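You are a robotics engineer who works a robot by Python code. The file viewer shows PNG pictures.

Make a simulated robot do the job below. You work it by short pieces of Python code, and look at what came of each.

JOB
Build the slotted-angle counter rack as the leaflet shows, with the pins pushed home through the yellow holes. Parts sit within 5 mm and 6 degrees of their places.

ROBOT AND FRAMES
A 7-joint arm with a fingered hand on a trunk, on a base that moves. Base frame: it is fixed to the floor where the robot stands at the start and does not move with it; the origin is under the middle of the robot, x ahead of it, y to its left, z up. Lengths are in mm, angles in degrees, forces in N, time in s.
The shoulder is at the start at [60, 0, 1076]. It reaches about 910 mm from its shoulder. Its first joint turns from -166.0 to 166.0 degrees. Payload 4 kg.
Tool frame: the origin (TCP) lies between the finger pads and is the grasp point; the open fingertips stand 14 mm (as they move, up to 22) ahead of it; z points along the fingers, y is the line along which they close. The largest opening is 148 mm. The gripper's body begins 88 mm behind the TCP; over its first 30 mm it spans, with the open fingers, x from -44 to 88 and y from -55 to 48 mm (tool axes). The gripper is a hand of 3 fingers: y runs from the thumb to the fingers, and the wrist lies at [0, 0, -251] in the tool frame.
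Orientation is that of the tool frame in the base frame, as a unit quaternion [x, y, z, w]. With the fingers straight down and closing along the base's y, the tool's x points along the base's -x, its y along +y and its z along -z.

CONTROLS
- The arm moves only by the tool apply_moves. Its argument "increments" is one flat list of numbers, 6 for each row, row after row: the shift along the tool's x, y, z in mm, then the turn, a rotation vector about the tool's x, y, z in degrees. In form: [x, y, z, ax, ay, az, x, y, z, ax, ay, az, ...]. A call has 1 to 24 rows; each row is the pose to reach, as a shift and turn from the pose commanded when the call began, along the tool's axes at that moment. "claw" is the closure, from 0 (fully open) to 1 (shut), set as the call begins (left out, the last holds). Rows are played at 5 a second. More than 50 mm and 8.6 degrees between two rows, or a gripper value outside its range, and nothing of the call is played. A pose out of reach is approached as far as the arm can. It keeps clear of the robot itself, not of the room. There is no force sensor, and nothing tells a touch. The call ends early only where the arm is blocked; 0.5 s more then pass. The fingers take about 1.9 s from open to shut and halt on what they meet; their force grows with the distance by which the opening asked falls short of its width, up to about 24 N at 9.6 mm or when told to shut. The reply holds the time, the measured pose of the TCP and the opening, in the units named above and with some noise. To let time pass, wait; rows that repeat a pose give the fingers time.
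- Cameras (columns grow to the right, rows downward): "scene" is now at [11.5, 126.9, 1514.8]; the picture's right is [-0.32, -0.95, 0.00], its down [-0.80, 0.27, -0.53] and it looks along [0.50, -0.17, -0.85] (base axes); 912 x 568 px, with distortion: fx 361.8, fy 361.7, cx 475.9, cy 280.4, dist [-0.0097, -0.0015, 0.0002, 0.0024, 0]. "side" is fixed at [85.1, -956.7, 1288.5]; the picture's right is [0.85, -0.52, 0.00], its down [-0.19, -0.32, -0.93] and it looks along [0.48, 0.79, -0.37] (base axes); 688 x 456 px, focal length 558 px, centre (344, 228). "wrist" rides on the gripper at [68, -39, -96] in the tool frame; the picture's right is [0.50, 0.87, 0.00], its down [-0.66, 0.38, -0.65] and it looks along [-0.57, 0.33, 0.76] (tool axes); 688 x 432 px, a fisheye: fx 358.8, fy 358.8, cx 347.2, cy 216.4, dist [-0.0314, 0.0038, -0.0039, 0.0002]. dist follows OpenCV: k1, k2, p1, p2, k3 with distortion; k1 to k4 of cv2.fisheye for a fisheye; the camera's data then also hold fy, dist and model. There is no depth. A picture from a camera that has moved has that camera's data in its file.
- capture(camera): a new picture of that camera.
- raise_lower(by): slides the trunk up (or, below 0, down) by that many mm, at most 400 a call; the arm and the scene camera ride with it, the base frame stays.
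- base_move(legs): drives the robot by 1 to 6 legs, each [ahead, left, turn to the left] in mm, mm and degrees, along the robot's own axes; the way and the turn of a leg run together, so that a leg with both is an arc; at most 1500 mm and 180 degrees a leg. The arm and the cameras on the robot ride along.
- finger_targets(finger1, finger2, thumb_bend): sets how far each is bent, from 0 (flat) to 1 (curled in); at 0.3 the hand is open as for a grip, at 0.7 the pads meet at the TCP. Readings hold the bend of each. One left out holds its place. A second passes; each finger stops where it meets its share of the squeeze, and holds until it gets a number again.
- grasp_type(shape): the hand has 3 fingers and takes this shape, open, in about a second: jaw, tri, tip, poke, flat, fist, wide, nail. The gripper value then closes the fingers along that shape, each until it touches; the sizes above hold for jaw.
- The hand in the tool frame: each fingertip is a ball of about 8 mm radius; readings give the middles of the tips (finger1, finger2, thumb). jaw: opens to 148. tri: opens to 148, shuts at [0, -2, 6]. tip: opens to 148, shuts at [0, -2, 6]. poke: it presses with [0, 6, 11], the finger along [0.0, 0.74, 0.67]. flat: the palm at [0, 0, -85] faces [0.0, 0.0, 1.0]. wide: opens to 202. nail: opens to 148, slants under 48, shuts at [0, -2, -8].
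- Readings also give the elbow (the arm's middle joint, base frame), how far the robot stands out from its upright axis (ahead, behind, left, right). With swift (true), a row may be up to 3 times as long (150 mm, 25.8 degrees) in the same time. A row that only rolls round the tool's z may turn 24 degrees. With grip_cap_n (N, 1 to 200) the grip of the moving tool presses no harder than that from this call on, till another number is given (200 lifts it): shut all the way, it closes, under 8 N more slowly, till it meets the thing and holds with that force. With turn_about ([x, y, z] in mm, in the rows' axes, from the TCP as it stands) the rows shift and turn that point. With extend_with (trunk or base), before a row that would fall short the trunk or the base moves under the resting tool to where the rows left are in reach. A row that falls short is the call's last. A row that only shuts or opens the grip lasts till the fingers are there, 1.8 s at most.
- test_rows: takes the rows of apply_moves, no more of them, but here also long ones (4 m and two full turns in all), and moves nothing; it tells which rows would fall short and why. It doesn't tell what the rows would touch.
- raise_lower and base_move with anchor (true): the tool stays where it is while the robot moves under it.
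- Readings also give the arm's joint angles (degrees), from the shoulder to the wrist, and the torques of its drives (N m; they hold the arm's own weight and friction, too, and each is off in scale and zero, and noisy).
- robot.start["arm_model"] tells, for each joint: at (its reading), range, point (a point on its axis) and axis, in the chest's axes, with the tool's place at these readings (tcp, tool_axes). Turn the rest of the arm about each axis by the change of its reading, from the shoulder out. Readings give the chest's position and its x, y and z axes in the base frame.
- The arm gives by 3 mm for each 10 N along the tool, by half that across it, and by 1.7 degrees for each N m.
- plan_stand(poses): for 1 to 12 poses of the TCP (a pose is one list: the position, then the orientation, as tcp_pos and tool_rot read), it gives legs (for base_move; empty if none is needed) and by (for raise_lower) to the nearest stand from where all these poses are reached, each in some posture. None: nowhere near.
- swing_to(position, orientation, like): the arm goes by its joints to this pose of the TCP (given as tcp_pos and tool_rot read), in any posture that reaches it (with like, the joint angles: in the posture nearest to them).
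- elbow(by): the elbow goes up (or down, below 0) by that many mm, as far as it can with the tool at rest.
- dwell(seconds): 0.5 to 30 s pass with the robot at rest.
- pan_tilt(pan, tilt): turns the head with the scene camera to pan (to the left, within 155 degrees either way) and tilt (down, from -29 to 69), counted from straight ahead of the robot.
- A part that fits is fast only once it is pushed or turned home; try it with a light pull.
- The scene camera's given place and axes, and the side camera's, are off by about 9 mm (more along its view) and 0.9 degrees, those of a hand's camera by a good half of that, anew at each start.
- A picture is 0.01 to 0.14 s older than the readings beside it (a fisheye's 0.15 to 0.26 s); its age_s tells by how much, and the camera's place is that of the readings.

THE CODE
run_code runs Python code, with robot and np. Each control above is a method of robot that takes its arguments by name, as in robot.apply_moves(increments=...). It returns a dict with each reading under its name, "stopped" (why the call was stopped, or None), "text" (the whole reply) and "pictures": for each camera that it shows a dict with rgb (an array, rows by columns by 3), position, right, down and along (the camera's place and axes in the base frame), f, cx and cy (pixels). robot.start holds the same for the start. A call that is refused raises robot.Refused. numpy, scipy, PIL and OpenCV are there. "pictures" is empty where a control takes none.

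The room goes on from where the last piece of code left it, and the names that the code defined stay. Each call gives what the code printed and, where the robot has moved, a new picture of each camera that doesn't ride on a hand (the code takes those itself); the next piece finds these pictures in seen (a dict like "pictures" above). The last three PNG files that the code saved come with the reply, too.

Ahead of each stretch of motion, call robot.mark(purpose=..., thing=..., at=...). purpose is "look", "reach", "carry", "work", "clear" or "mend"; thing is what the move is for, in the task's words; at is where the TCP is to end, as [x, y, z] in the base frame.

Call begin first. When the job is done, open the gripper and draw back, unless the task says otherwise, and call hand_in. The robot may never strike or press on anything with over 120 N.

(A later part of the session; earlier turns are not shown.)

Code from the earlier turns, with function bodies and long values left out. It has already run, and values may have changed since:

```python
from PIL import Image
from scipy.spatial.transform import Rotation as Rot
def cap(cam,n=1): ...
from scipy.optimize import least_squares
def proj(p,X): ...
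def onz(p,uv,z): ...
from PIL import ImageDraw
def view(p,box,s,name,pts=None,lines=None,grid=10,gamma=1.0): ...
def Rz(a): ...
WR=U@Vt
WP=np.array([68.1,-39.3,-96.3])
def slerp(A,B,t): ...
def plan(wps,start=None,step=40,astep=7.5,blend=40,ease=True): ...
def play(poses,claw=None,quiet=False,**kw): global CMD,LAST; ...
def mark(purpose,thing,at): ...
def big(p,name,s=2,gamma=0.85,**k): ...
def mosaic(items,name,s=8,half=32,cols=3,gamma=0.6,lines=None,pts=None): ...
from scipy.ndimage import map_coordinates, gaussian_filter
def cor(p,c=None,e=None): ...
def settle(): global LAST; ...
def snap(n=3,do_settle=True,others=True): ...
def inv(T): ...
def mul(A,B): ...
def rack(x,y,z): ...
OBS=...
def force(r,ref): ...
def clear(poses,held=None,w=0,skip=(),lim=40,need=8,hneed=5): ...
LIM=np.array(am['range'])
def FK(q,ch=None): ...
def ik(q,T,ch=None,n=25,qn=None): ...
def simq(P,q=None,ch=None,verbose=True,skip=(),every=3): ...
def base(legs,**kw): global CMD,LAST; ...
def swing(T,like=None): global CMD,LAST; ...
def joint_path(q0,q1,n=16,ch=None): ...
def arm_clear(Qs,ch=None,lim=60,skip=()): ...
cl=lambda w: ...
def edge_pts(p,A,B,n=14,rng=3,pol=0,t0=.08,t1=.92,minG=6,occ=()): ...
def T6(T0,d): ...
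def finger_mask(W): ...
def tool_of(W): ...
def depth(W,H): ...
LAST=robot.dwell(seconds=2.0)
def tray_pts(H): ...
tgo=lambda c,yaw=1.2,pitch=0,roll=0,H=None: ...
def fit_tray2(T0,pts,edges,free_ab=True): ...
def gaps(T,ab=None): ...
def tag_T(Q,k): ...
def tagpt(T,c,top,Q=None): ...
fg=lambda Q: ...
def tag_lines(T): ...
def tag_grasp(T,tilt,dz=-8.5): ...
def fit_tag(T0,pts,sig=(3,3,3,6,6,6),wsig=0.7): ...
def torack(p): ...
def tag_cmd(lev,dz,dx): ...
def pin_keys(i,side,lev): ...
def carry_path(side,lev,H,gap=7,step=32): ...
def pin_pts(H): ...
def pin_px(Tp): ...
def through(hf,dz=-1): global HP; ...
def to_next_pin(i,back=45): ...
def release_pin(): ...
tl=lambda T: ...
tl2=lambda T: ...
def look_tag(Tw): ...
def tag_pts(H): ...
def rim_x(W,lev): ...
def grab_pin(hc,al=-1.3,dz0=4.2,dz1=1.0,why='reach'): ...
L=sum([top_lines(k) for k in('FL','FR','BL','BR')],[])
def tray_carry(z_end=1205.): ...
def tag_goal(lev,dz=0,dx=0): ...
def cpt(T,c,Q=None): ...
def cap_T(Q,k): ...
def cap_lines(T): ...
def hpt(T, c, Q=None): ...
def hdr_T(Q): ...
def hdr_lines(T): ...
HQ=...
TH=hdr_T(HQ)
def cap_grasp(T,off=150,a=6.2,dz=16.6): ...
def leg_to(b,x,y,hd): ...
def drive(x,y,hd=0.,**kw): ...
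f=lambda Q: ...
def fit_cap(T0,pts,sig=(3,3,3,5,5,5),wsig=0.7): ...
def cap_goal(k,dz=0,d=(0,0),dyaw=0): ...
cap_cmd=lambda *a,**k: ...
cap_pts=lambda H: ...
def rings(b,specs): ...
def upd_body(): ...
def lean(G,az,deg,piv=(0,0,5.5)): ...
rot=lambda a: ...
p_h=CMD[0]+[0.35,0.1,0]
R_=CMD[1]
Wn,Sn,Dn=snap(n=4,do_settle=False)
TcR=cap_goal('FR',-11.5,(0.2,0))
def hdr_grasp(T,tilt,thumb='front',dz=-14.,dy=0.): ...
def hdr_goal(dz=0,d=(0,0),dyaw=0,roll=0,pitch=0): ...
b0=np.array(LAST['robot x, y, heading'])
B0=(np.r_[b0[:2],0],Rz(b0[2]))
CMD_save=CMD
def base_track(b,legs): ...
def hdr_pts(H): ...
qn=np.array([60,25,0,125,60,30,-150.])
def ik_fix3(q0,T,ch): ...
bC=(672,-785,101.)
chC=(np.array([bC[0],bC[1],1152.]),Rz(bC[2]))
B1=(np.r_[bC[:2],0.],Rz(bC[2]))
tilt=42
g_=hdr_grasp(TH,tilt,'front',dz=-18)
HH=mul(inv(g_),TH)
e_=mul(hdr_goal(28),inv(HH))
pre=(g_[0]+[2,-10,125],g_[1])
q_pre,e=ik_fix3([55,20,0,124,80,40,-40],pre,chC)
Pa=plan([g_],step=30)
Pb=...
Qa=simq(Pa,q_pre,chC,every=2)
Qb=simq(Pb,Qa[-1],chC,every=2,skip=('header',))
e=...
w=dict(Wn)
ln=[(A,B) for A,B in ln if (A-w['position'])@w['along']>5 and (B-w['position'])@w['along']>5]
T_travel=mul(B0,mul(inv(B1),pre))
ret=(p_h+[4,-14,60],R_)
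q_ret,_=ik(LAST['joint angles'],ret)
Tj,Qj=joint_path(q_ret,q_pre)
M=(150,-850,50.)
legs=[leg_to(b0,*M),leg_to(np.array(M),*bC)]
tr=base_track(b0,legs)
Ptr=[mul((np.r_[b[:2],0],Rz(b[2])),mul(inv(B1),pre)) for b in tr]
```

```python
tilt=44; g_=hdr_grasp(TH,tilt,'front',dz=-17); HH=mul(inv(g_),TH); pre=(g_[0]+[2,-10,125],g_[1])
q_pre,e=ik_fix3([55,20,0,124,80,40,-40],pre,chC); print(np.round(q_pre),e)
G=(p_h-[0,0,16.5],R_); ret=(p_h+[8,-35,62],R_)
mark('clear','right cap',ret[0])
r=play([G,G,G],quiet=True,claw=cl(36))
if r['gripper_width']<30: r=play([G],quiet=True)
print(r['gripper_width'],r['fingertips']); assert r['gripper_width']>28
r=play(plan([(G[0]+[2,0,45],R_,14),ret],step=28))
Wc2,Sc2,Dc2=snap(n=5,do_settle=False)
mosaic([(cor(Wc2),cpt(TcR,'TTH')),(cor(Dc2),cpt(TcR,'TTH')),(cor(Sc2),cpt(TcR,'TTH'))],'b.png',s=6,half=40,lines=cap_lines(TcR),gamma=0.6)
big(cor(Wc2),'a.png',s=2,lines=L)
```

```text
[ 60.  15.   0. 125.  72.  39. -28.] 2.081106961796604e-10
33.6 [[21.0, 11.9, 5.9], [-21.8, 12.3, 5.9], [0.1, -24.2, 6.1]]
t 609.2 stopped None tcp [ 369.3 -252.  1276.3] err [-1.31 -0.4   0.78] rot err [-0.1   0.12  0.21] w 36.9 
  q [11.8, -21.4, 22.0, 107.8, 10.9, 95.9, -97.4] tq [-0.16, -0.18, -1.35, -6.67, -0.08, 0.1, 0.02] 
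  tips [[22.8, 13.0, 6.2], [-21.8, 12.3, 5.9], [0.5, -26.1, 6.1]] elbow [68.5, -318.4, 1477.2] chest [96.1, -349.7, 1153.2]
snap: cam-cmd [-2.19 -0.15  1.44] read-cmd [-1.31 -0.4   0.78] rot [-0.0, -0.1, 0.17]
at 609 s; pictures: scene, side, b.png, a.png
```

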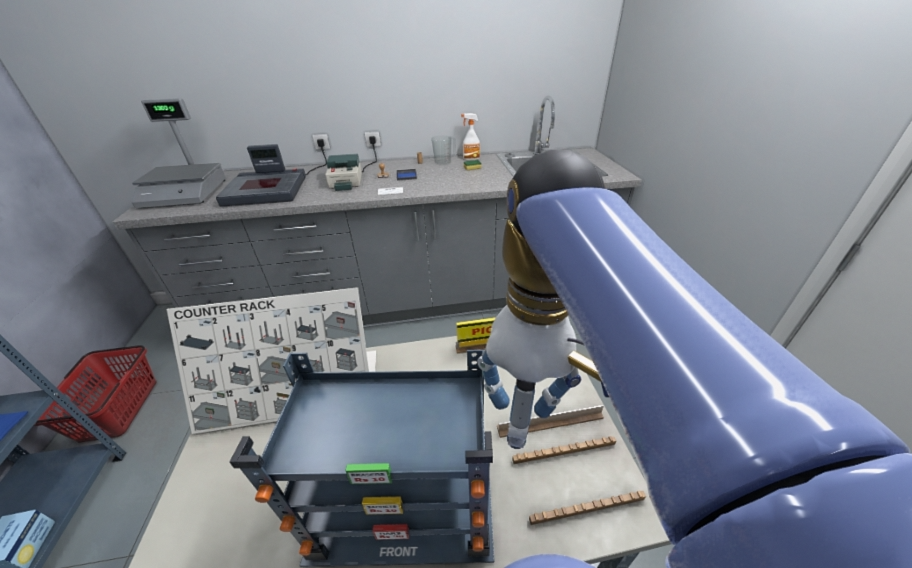

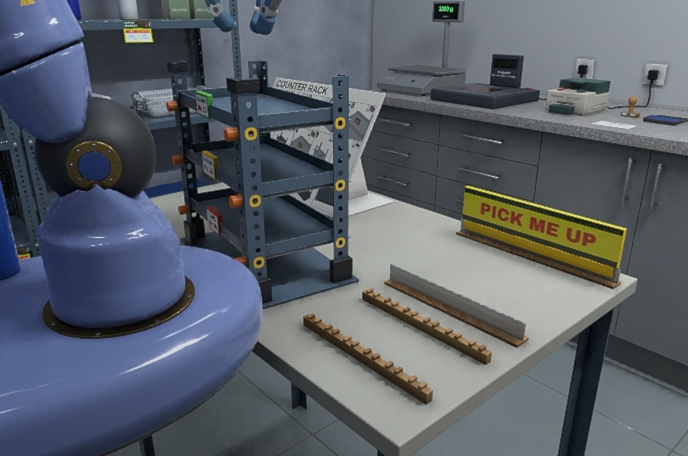

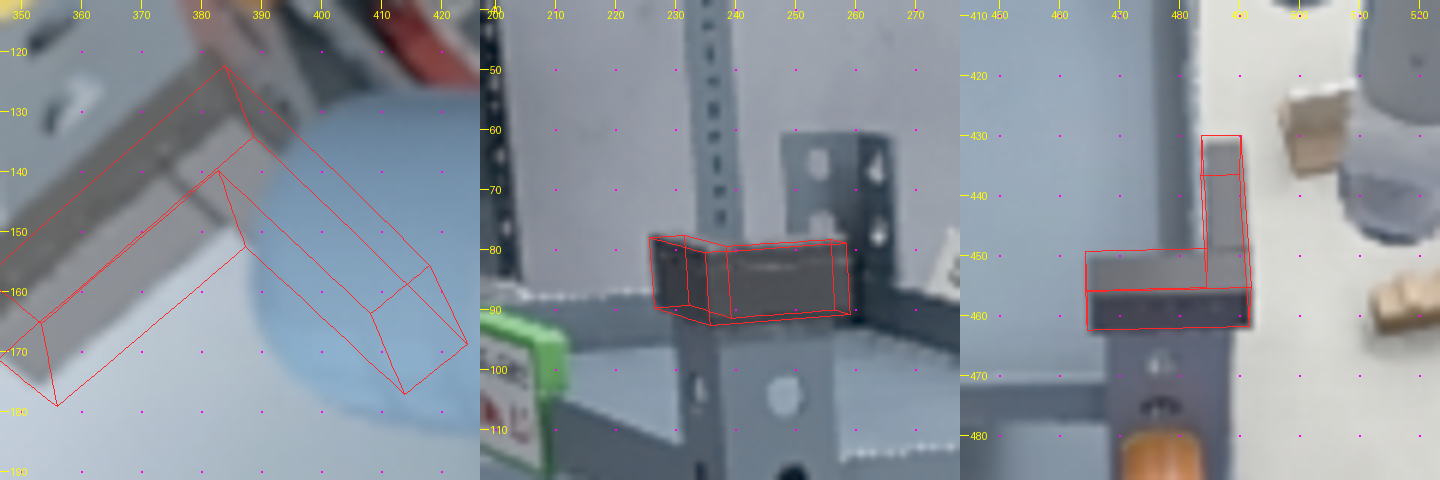

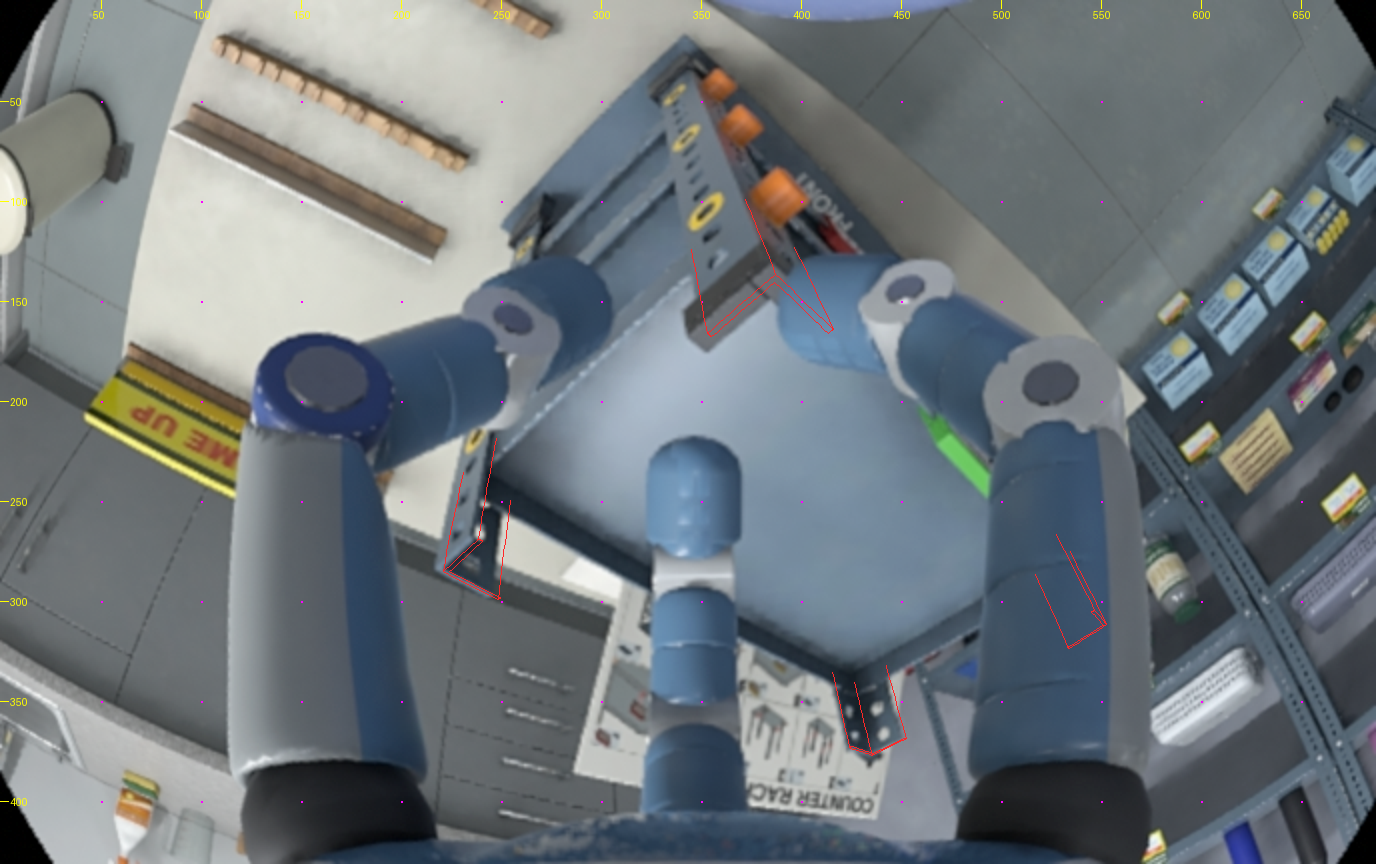

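```python
b0=np.array(LAST['robot x, y, heading']); B0=(np.r_[b0[:2],0],Rz(b0[2]))
T_travel=FK(q_pre)[0]; print(T_travel[0])
Tj,Qj=joint_path(np.array(LAST['joint angles']),q_pre); clear(Tj,w=37,need=25); arm_clear(Qj)
mark('reach','header',g_[0])
r=swing(T_travel,like=q_pre)
assert r['stopped'] is None and np.abs(np.array(r['joint angles'])-q_pre).max()<30
b0=np.array(LAST['robot x, y, heading']); M=(150,-850,50.)
legs=[leg_to(b0,*M),leg_to(np.array(M),*bC)]; print(np.round(legs))
Wf,Sf,Df=snap(do_settle=False); big(cor(Wf),'a.png',s=1.5)
```

```text
[ 508.58 -662.89 1066.78]
16 rows; clearances {}
arm clearance {}
t 611.0 stopped None tcp [ 508.3 -662.1 1066.4] err [-0.28  0.79 -0.38] rot err [0.17 0.21 0.04] w 37.2 
  q [58.4, 14.7, -2.1, 124.6, 71.2, 40.2, -27.1] tq [-0.69, -10.2, -0.38, -5.37, 0.44, 0.38, -0.01] 
  tips [[22.8, 13.0, 6.2], [-21.8, 12.3, 5.9], [0.5, -26.1, 6.1]] elbow [217.7, -452.3, 1469.4] chest [96.2, -349.4, 1152.7]
[[-167. -491.   50.]
 [ 200. -506.   51.]]
snap: cam-cmd [ 0.47 -0.25  0.38] read-cmd [-0.28  0.79 -0.38] rot [0.35, 0.07, -0.02]
at 611 s; pictures: scene, side, a.png
```

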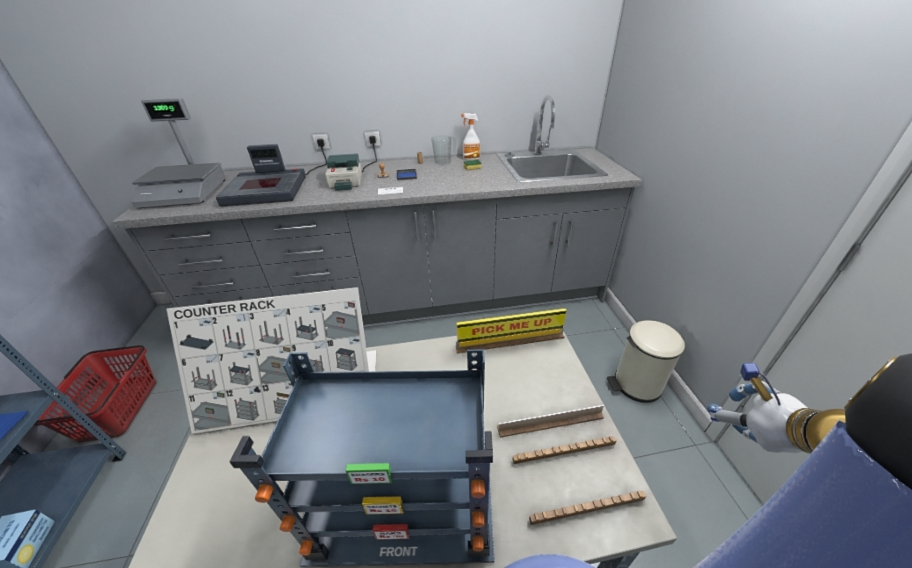

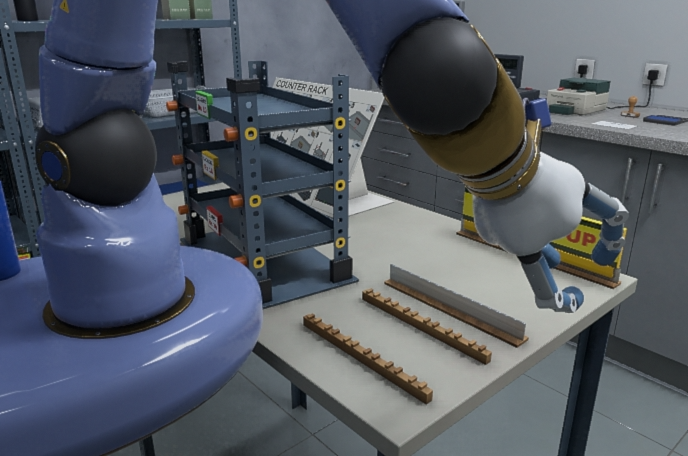

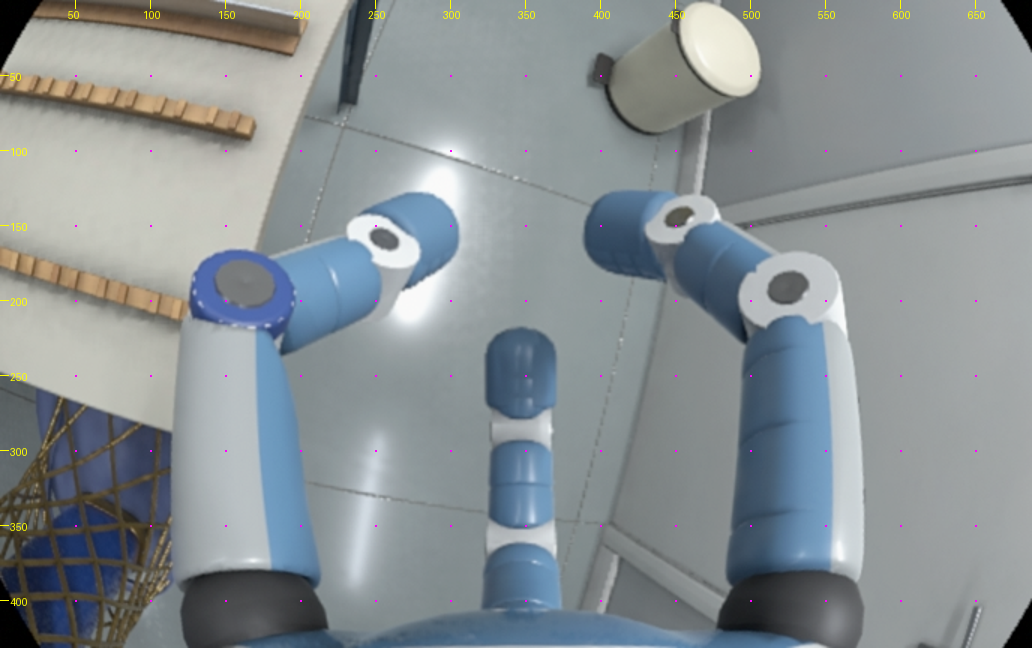

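```python
w=cor(Wf); leg=onz(w,(232,69),0)[0]; print('BR leg',leg,'wall',onz(w,[(405,348),(452,215),(462,130)],0),'bin',onz(w,[(400,50),(435,88)],0))
tr=base_track(b0,legs); print('min leg dist',np.linalg.norm(tr[:,:2]-leg[:2],axis=1).min(),'min y',tr[:,1].min())
assert np.linalg.norm(tr[:,:2]-leg[:2],axis=1).min()>340
r=base(legs); print(r['text'][:300])
Wn,Sn,Dn=snap(n=5,do_settle=False)
big(cor(Wn),'a.png',s=2,lines=[(A+(B-A)*t,A+(B-A)*(t+.125)) for A,B in hdr_lines(TH) for t in np.arange(0,1,.125)])
```

```text
BR leg [ 940.34 -455.63    0.  ] wall [[  223.   -1471.99     0.  ]
 [  799.48 -1463.86     0.  ]
 [ 1159.4  -1386.6      0.  ]] bin [[ 1337.71  -998.13     0.  ]
 [ 1264.86 -1201.16     0.  ]]
min leg dist 424.84335611900764 min y -881.2543263839397
base [  96.4 -350.8   -0.1] -> [672.5, -783.9, 100.4] None tcp [ 900.5 -321.6 1066.3] chest [671.1, -785.1, 1151.4]
clock: 618.2
tcp_pos: [900.5, -321.6, 1066.3]
tool_rot: [0.595, 0.712, 0.238, -0.287]
gripper_width: 37.2
shape: wide
bend: [0.6, 0.6, 0.6]
fingertips: [[22.8, 13.0, 6.2], [-21.8, 12.3, 5.9], [0.5, -26.1, 6.1]]
joint angles: [58.3, 14.5, -2.0, 124.7, 71.2, 39.9, -27.2]
joint torques: [-0.28, -9.86, 
snap: cam-cmd [-0.24 -0.48  0.57] read-cmd [0. 0. 0.] rot [-0.02, -0.21, 0.02]
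at 618 s; pictures: scene, side, a.png
```

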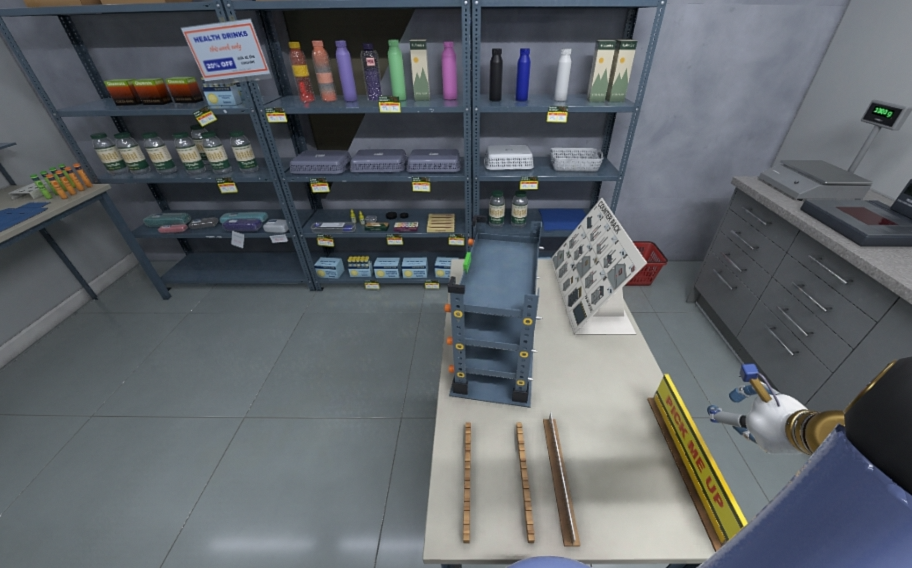

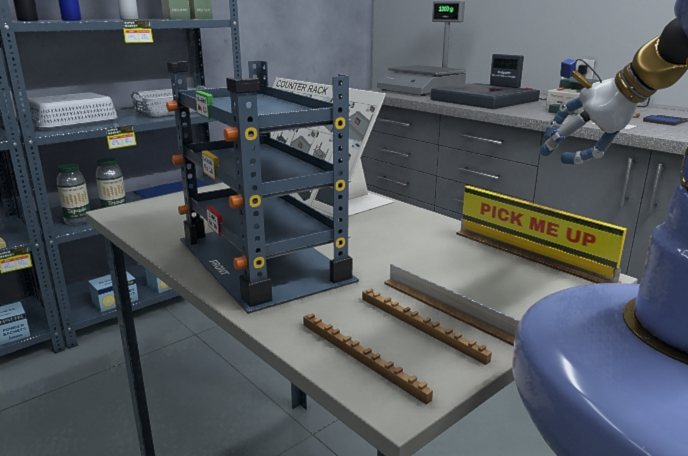

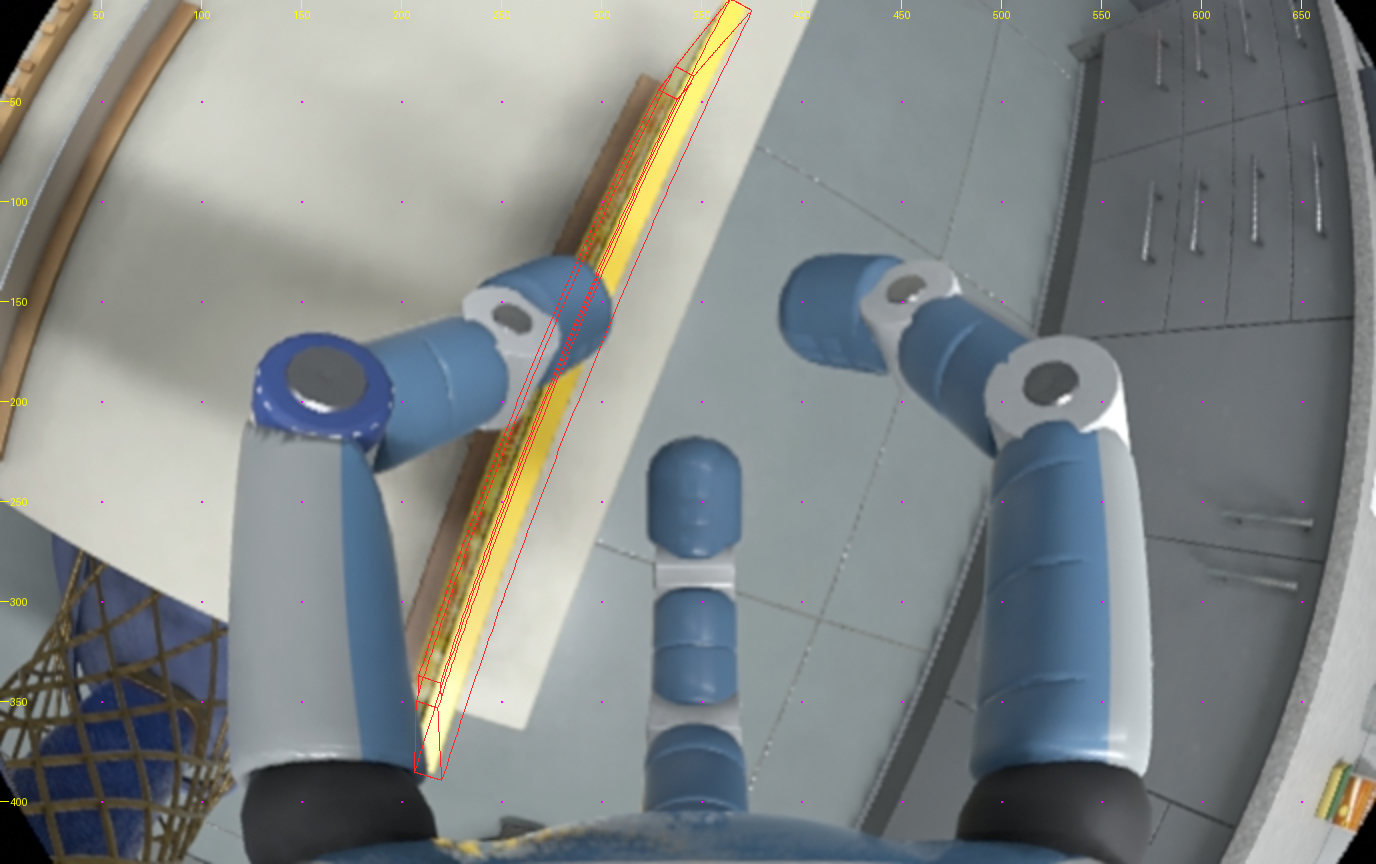

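```python
Wp,Sp,Dp=Wn,Sn,Dn
def hdr_edges(W,T,rng=4,which=('Ft','Bt')):
    W['mask']=finger_mask(W); w=cor(W); E=[]
    for nm in which:
        A,B=hpt(T,nm[0]+'L'+nm[1]),hpt(T,nm[0]+'R'+nm[1])
        E.append((W,nm,edge_pts(w,A,B,n=50,rng=rng,pol=0,t0=.02,t1=.98,minG=12)))
    return E
def show_hdr(W,T,E,name,s=2):
    big(cor(W),name,s=s,lines=[(A+(B-A)*t,A+(B-A)*(t+.125)) for A,B in hdr_lines(T) for t in np.arange(0,1,.125)]); I=Image.open(name); d=ImageDraw.Draw(I)
    for p,nm,uv in E:
        for u,v in uv: d.ellipse([(u+.5)*s-2,(v+.5)*s-2,(u+.5)*s+2,(v+.5)*s+2],outline=(0,255,0))
    I.save(name)
# profile across the header at a few places
w=cor(Wp)
for y in (120,80,-30,-70,-110):
    xs=np.arange(-14,9,1.); uv=proj(w,[TH[0]+TH[1]@[x,y,0] for x in xs]); v=map_coordinates(w['rgb'].astype(float)[...,0],[uv[:,1],uv[:,0]],order=1); vb=map_coordinates(w['rgb'].astype(float)[...,2],[uv[:,1],uv[:,0]],order=1)
    print(y,np.round(v).astype(int).tolist()); print('   ',np.round(vb).astype(int).tolist())
mosaic([(w,hpt(TH,'FLt')+TH[1]@[0,-15,0]),(w,hpt(TH,'FRt')),(cor(Sp),hpt(TH,'FLt')),(cor(Sp),hpt(TH,'FRt')),(cor(Sp),rack(85,-150,346)),(cor(Sp),rack(85,150,346))],'b.png',s=10,half=22,lines=hdr_lines(TH)+L,gamma=0.8)
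```

```text
120 [188, 185, 181, 182, 183, 180, 163, 171, 226, 254, 255, 255, 255, 255, 255, 255, 249, 231, 217, 212, 211, 211, 211]
    [175, 165, 146, 134, 129, 129, 112, 96, 105, 107, 104, 103, 104, 104, 104, 107, 123, 154, 182, 197, 200, 199, 199]
80 [116, 119, 138, 147, 143, 150, 132, 154, 225, 253, 255, 254, 254, 254, 254, 254, 235, 204, 184, 180, 181, 181, 182]
    [55, 49, 57, 57, 55, 72, 60, 59, 89, 100, 101, 101, 101, 100, 100, 101, 107, 129, 156, 169, 171, 171, 172]
-30 [140, 142, 129, 106, 117, 124, 97, 148, 189, 195, 196, 196, 195, 196, 197, 187, 170, 172, 171, 170, 171, 173, 175]
    [144, 130, 89, 40, 38, 52, 26, 43, 50, 47, 47, 47, 47, 46, 49, 55, 87, 138, 160, 160, 160, 162, 164]
-70 [118, 114, 133, 149, 145, 133, 107, 184, 240, 244, 242, 241, 242, 242, 242, 234, 214, 198, 193, 195, 196, 197, 200]
    [44, 35, 45, 60, 63, 67, 38, 70, 94, 95, 93, 92, 92, 94, 95, 106, 134, 167, 182, 184, 185, 186, 188]
-110 [142, 147, 152, 155, 155, 125, 126, 208, 252, 253, 251, 251, 252, 253, 253, 244, 221, 206, 203, 205, 206, 206, 207]
    [64, 57, 49, 48, 53, 32, 27, 90, 132, 140, 141, 140, 141, 141, 139, 138, 153, 179, 193, 196, 196, 197, 198]
at 618 s; pictures: b.png
```

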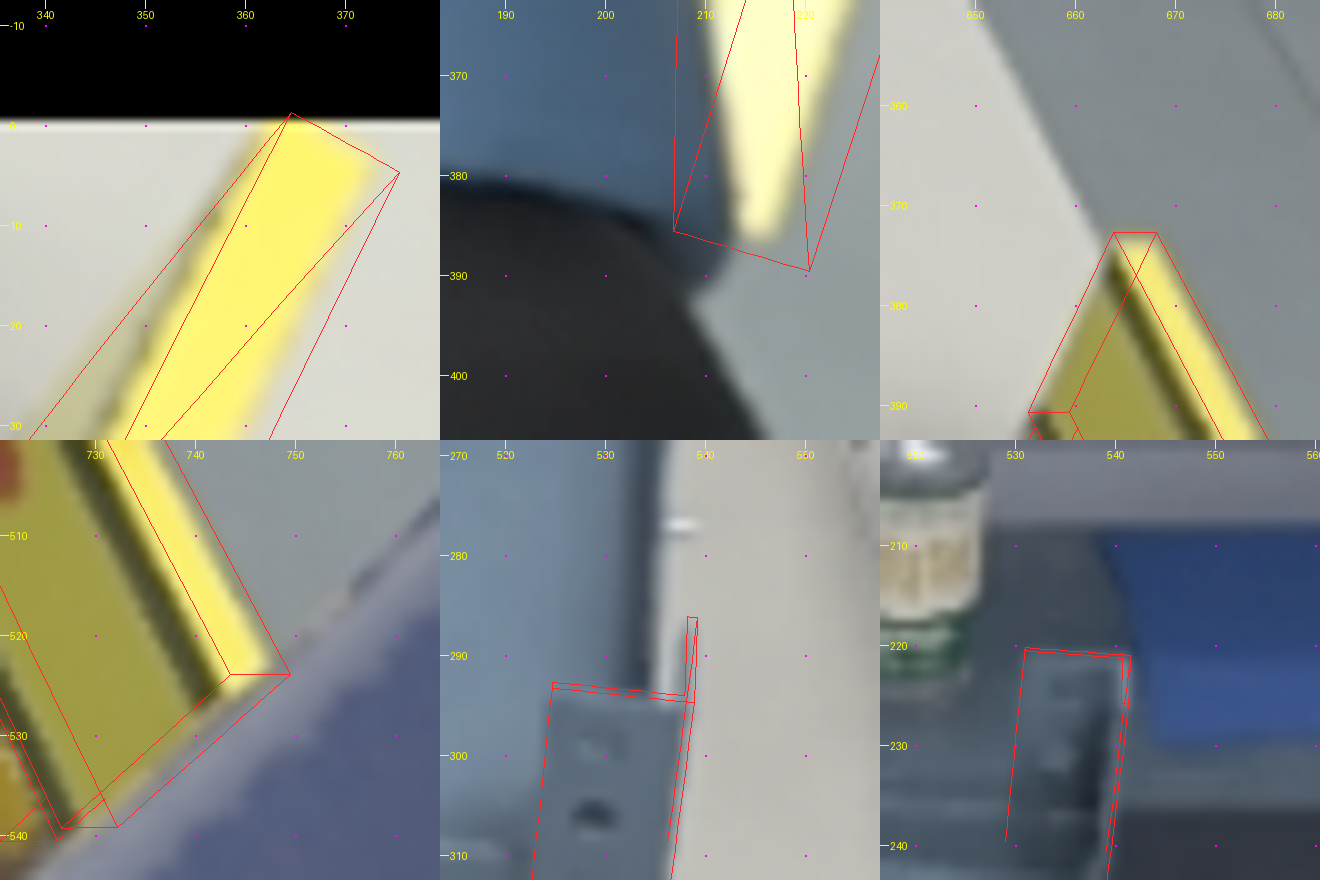

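```python
HQ['p']=HQ['p']+TH[1]@[-2.1,0.6,0]; HQ['dim'][0]=9.4; TH=hdr_T(HQ)
g_=hdr_grasp(TH,44,'front',dz=-17); HH=mul(inv(g_),TH); print(g_[0])
P=plan([(g_[0]+[0,0,45],g_[1],15),(g_[0]+[0,0,6],g_[1])],step=30)
Qs=simq(P+[g_],skip=('header',)); 
mark('reach','header',g_[0])
r=play(P); REF=settle()
Wn,Sn,Dn=snap(n=4,do_settle=False)
show_hdr(Wn,TH,[],'a.png')
w=cor(Wn)
for y in (70,45,-50,-80):
    xs=np.arange(-8,8.1,1.); uv=proj(w,[TH[0]+TH[1]@[x,y,0] for x in xs]); print(y,np.round(map_coordinates(w['rgb'].astype(float)[...,0]-w['rgb'].astype(float)[...,2],[uv[:,1],uv[:,0]],order=1)).astype(int).tolist())
```

```text
[ 895.21 -309.49  940.54]
0 [ 58  16  -1 125  74  39 -30] err 0.0 elbow [ 757. -640. 1464.]
3 [ 60  29   2 126  92  35 -53] err 0.0 elbow [ 806. -599. 1429.]
6 [ 60  34   2 126  99  36 -61] err 0.0 elbow [ 824. -584. 1412.]
forearm clearance {} max q4 126
t 619.7 stopped None tcp [ 894.9 -310.2  947.5] err [-0.31 -0.71  0.96] rot err [ 0.04 -0.15  0.08] w 37.2 
  q [59.6, 32.6, 1.4, 126.2, 97.3, 35.9, -59.1] tq [-0.19, -12.83, 0.08, -3.88, 0.12, 0.65, 0.05] 
  tips [[22.8, 13.0, 6.2], [-21.8, 12.3, 5.9], [0.5, -26.1, 6.1]] elbow [818.3, -586.2, 1417.9] chest [670.7, -785.2, 1151.4]
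snap: cam-cmd [-0.52 -0.41  1.7 ] read-cmd [-0.21 -0.91  1.36] rot [-0.16, -0.15, 0.02]
70 [38, 10, 29, 130, 159, 156, 157, 157, 158, 156, 157, 155, 98, 22, 12, 12, 13]
45 [33, 8, 30, 130, 149, 144, 144, 145, 144, 145, 145, 147, 91, 18, 12, 12, 11]
-50 [15, 6, 43, 106, 107, 114, 123, 124, 123, 122, 119, 93, 24, 11, 10, 11, 11]
-80 [12, 8, 43, 94, 96, 105, 115, 118, 115, 114, 113, 77, 18, 10, 9, 9, 10]
at 620 s; pictures: scene, side, a.png
```

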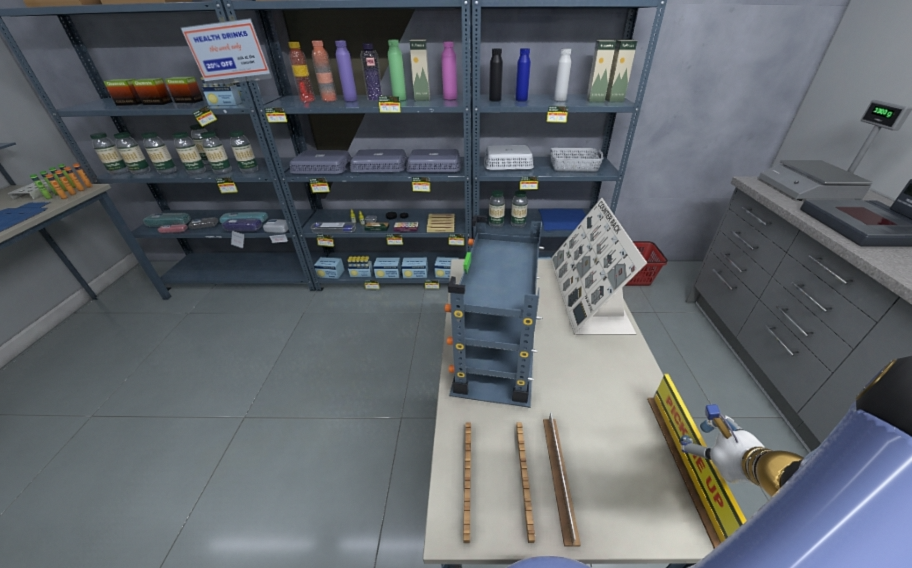

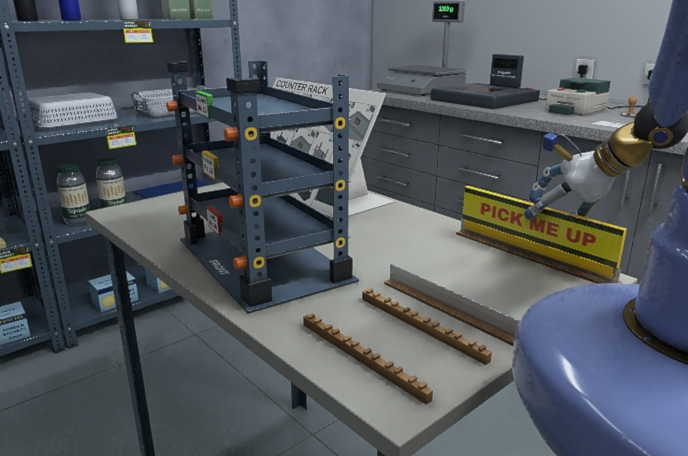

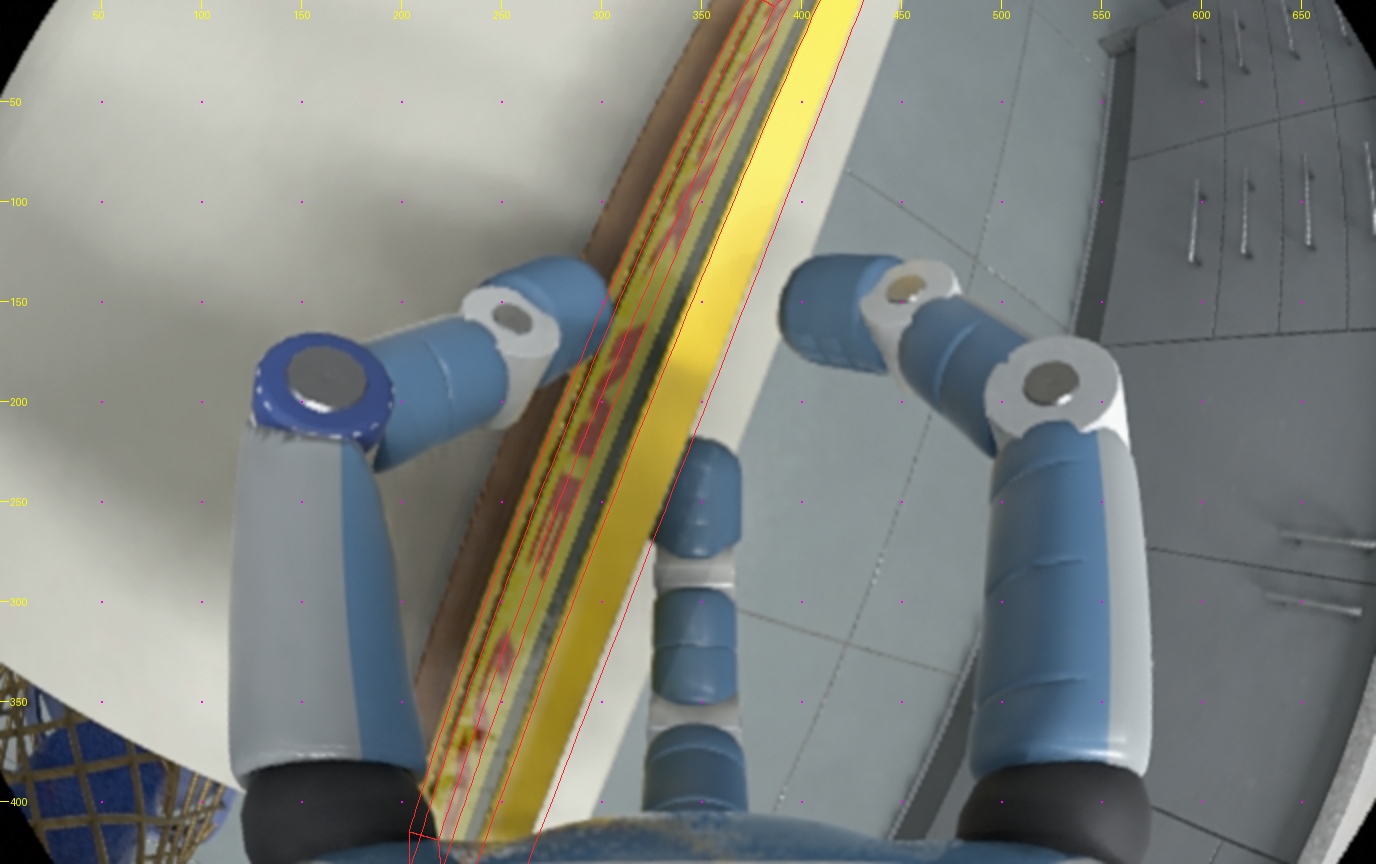

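```python
THw=(TH[0]+TH[1]@[-0.9,0,0],TH[1]@Rz(-0.15))
g_=hdr_grasp(THw,44,'front',dz=-17); g_=(g_[0]+[0,0.4,-0.5],g_[1]); HH=mul(inv(g_),THw)
r=play([g_]); F=force(r,REF); print(F); assert abs(F[2])<4
r=play([g_],claw=1,grip_cap_n=24); print(force(r,REF)); r=settle(); print(r['fingertips'],r['gripper_width'],force(r,REF))
assert 4<r['gripper_width']<15
mark('carry','header',g_[0]+[0,0,36])
r=play(plan([(g_[0]+[0,0,36],g_[1])],step=11)); print(force(r,REF))
Wn,Sn,Dn=snap(n=5)
Tw=mul(tool_of(Wn),HH); show_hdr(Wn,Tw,[],'a.png')
view(cor(Dn),(440,150,650,310),6,'b.png',grid=10,lines=hdr_lines(Tw))
```

```text
t 620.7 stopped None tcp [ 893.7 -308.6  940.9] err [-0.62  0.67  0.86] rot err [ 0.04 -0.15  0.23] w 37.2 
  q [59.3, 33.5, 1.5, 126.1, 98.7, 35.8, -60.6] tq [-0.4, -12.78, 0.14, -3.74, 0.23, 0.64, -0.05] 
  tips [[22.8, 13.0, 6.2], [-21.8, 12.3, 5.9], [0.5, -26.1, 6.1]] elbow [819.5, -582.8, 1414.8] chest [670.6, -785.4, 1151.4]
[-0.11 -0.3   0.26]
t 622.2 stopped None tcp [ 893.7 -308.7  940.8] err [-0.62  0.57  0.76] rot err [ 0.04 -0.15  0.23] w 12.9 
  q [59.3, 33.5, 1.5, 126.1, 98.7, 35.8, -60.6] tq [-0.41, -12.69, 0.07, -4.08, 0.26, 0.68, -0.04] 
  tips [[9.0, 6.8, 5.3], [-8.9, 6.5, 4.8], [-0.2, -16.0, 5.9]] elbow [819.5, -582.8, 1414.8] chest [670.6, -785.3, 1151.4]
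[-0.29 -0.82  0.41]
[[5.8, 5.9, 4.1], [-4.5, 5.8, 3.4], [0.2, -12.8, 5.1]] 12.5 [-0.32  0.44 -1.85]
t 624.2 stopped None tcp [ 894.6 -309.1  974.8] err [ 0.28  0.17 -1.24] rot err [-0.18 -0.25  0.21] w 11.8 
  q [58.9, 27.8, 1.0, 126.4, 91.4, 35.6, -51.4] tq [-0.4, -13.3, 0.1, -5.01, 0.27, 0.82, 0.01] 
  tips [[5.4, 4.4, 4.9], [-5.5, 5.3, 3.0], [0.1, -14.8, 5.1]] elbow [798.0, -601.6, 1431.0] chest [670.7, -785.3, 1151.4]
[-0.45 -0.88 -0.99]
snap: cam-cmd [-0.98  0.16  1.37] read-cmd [-0.62  0.07  1.36] rot [-0.12, -0.23, 0.22]
at 625 s; pictures: scene, side, a.png, b.png
```

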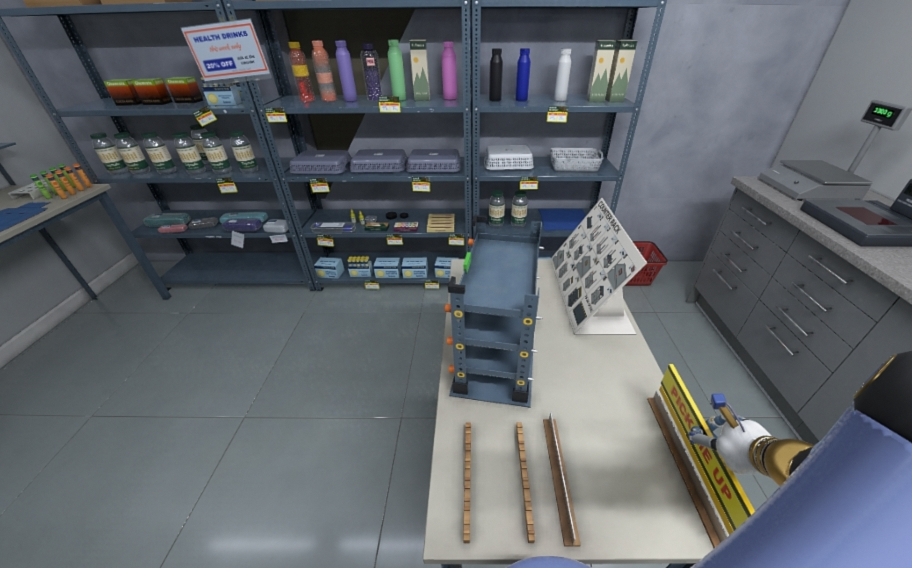

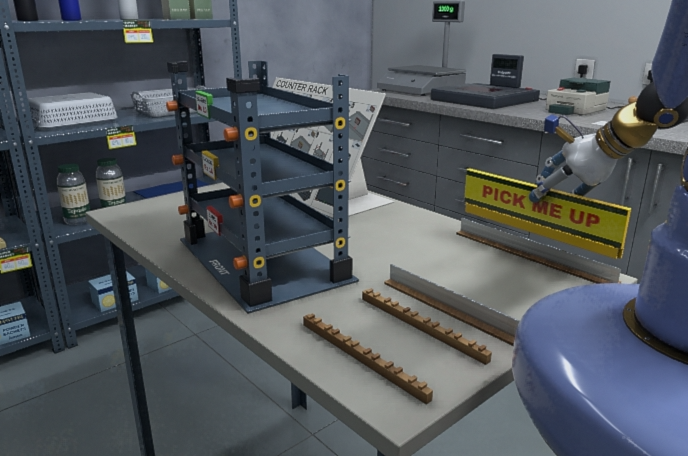

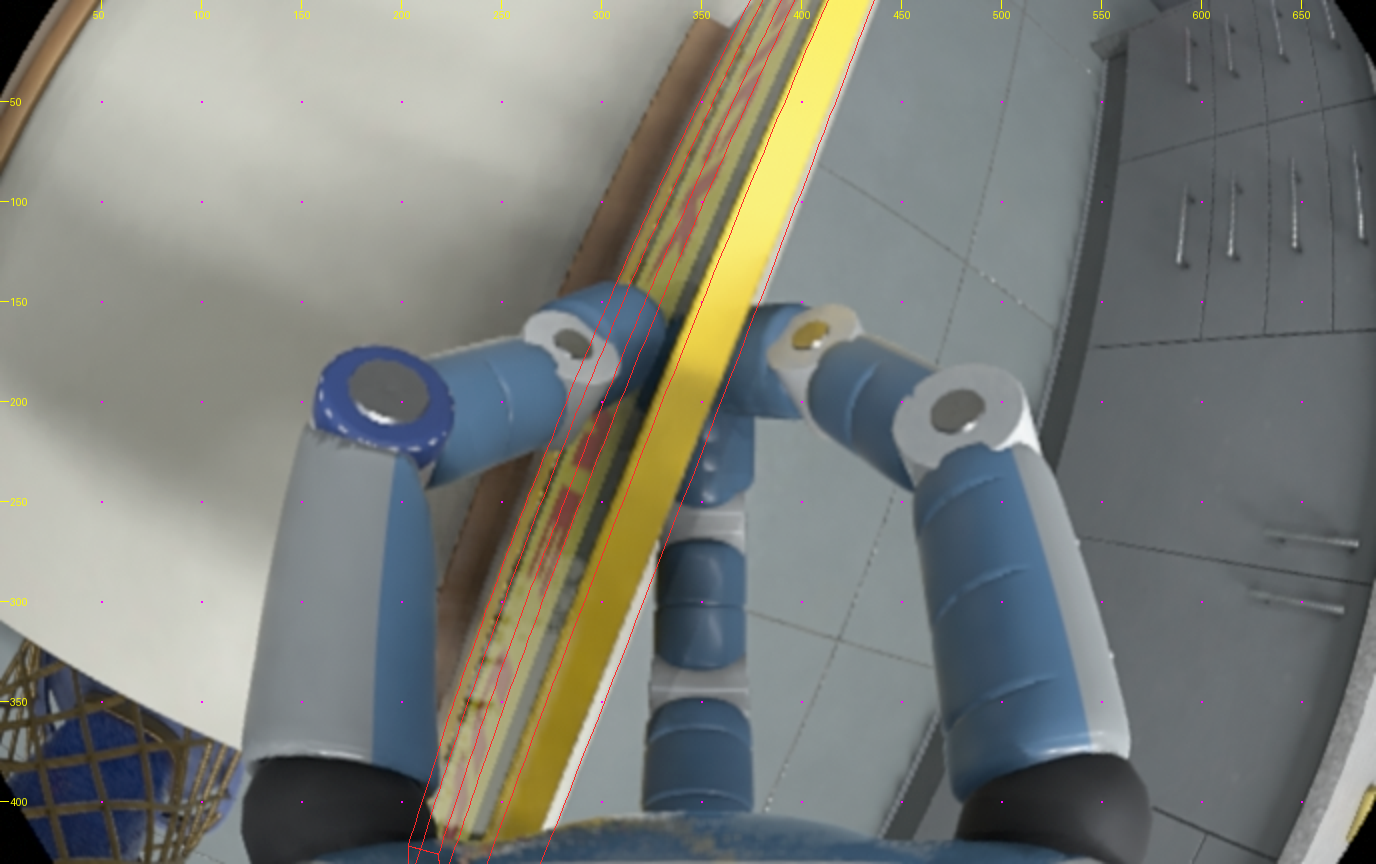

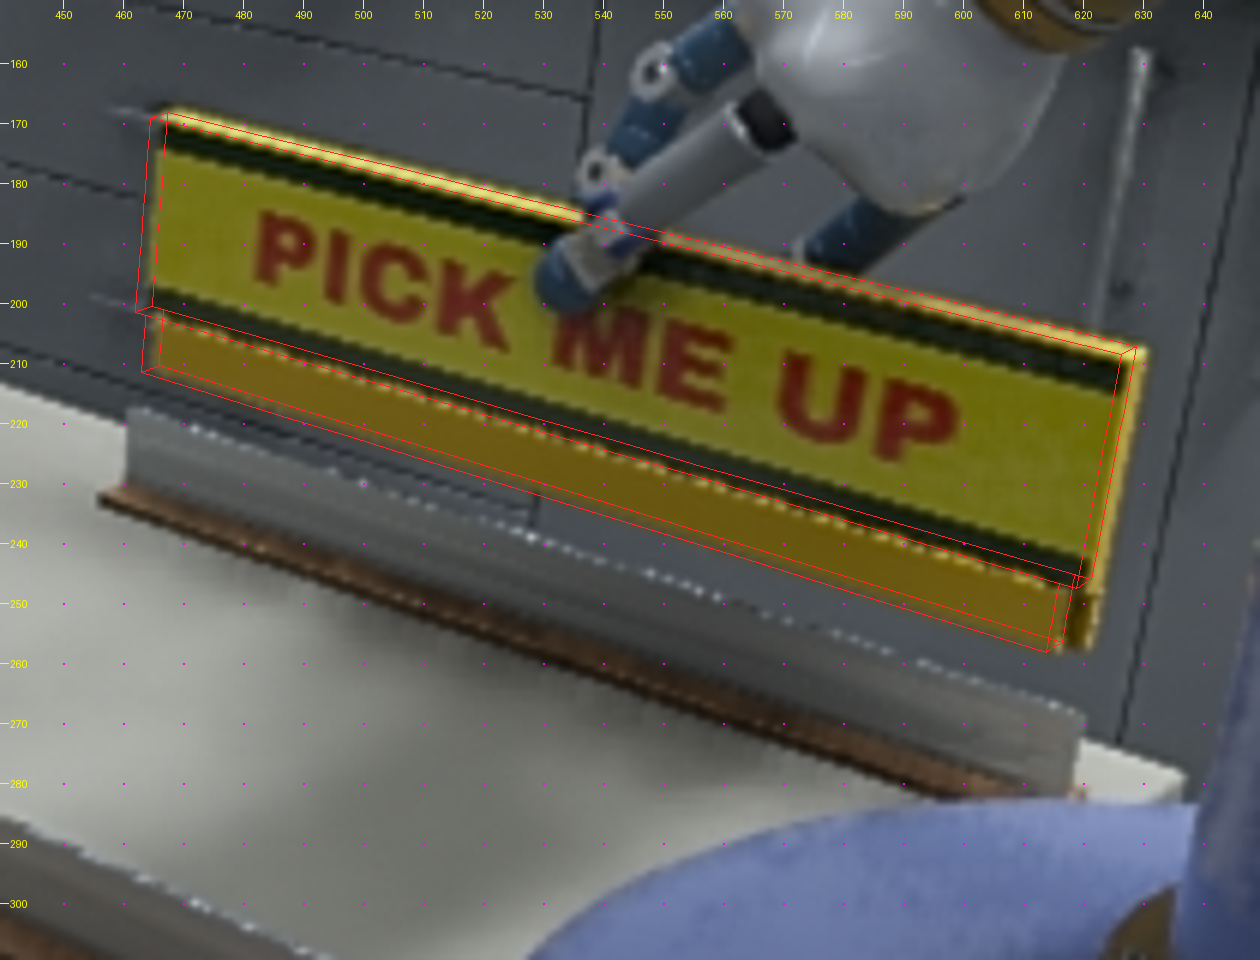

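```python
Dh=cap('side',16); Sh=cap('scene',10)
mosaic([(cor(Dh),hpt(Tw,'FRb')-[0,0,8]),(cor(Dh),hpt(Tw,'FLb')-[0,0,8]),(cor(Sh),hpt(Tw,'FLb')-[0,0,8]),(cor(Dh),hpt(Tw,'FRt'))],'a.png',s=22,half=13,cols=2,gamma=0.7)
w=cor(Wn)
for nm,z in(('top',0),('skirt',-89.5)):
  for y in (70,45,-50,-80):
    xs=np.arange(-9,8.1,1.); uv=proj(w,[Tw[0]+Tw[1]@[x,y*(1 if z==0 else 1.6),z] for x in xs]); print(nm,y,np.round(map_coordinates(w['rgb'].astype(float)[...,0]-w['rgb'].astype(float)[...,2],[uv[:,1],uv[:,0]],order=1)).astype(int).tolist())
```

```text
top 70 [59, 29, 10, 47, 149, 157, 155, 156, 154, 154, 155, 156, 149, 76, 13, -4, -12, -12]
top 45 [59, 24, 9, 60, 147, 141, 140, 140, 140, 140, 140, 141, 135, 52, 9, -6, -11, -11]
top -50 [28, 6, 18, 92, 97, 101, 113, 118, 118, 116, 116, 104, 37, 11, 2, -10, -11, -11]
top -80 [20, 7, 28, 94, 98, 104, 114, 113, 112, 112, 110, 87, 22, 9, 0, -11, -11, -11]
skirt 70 [33, 29, 21, 18, 26, 49, 72, 75, 57, 36, 36, 53, 59, 58, 56, 52, 48, 47]
skirt 45 [25, 21, 17, 16, 30, 57, 78, 79, 58, 36, 42, 61, 69, 67, 61, 56, 52, 52]
skirt -50 [19, 14, 14, 27, 55, 73, 67, 41, 23, 36, 50, 51, 49, 46, 48, 50, 52, 52]
skirt -80 [-39, -40, -39, -38, -36, -34, -27, -10, 18, 42, 49, 47, 44, 39, 38, 40, 43, 47]
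at 625 s; pictures: a.png
```

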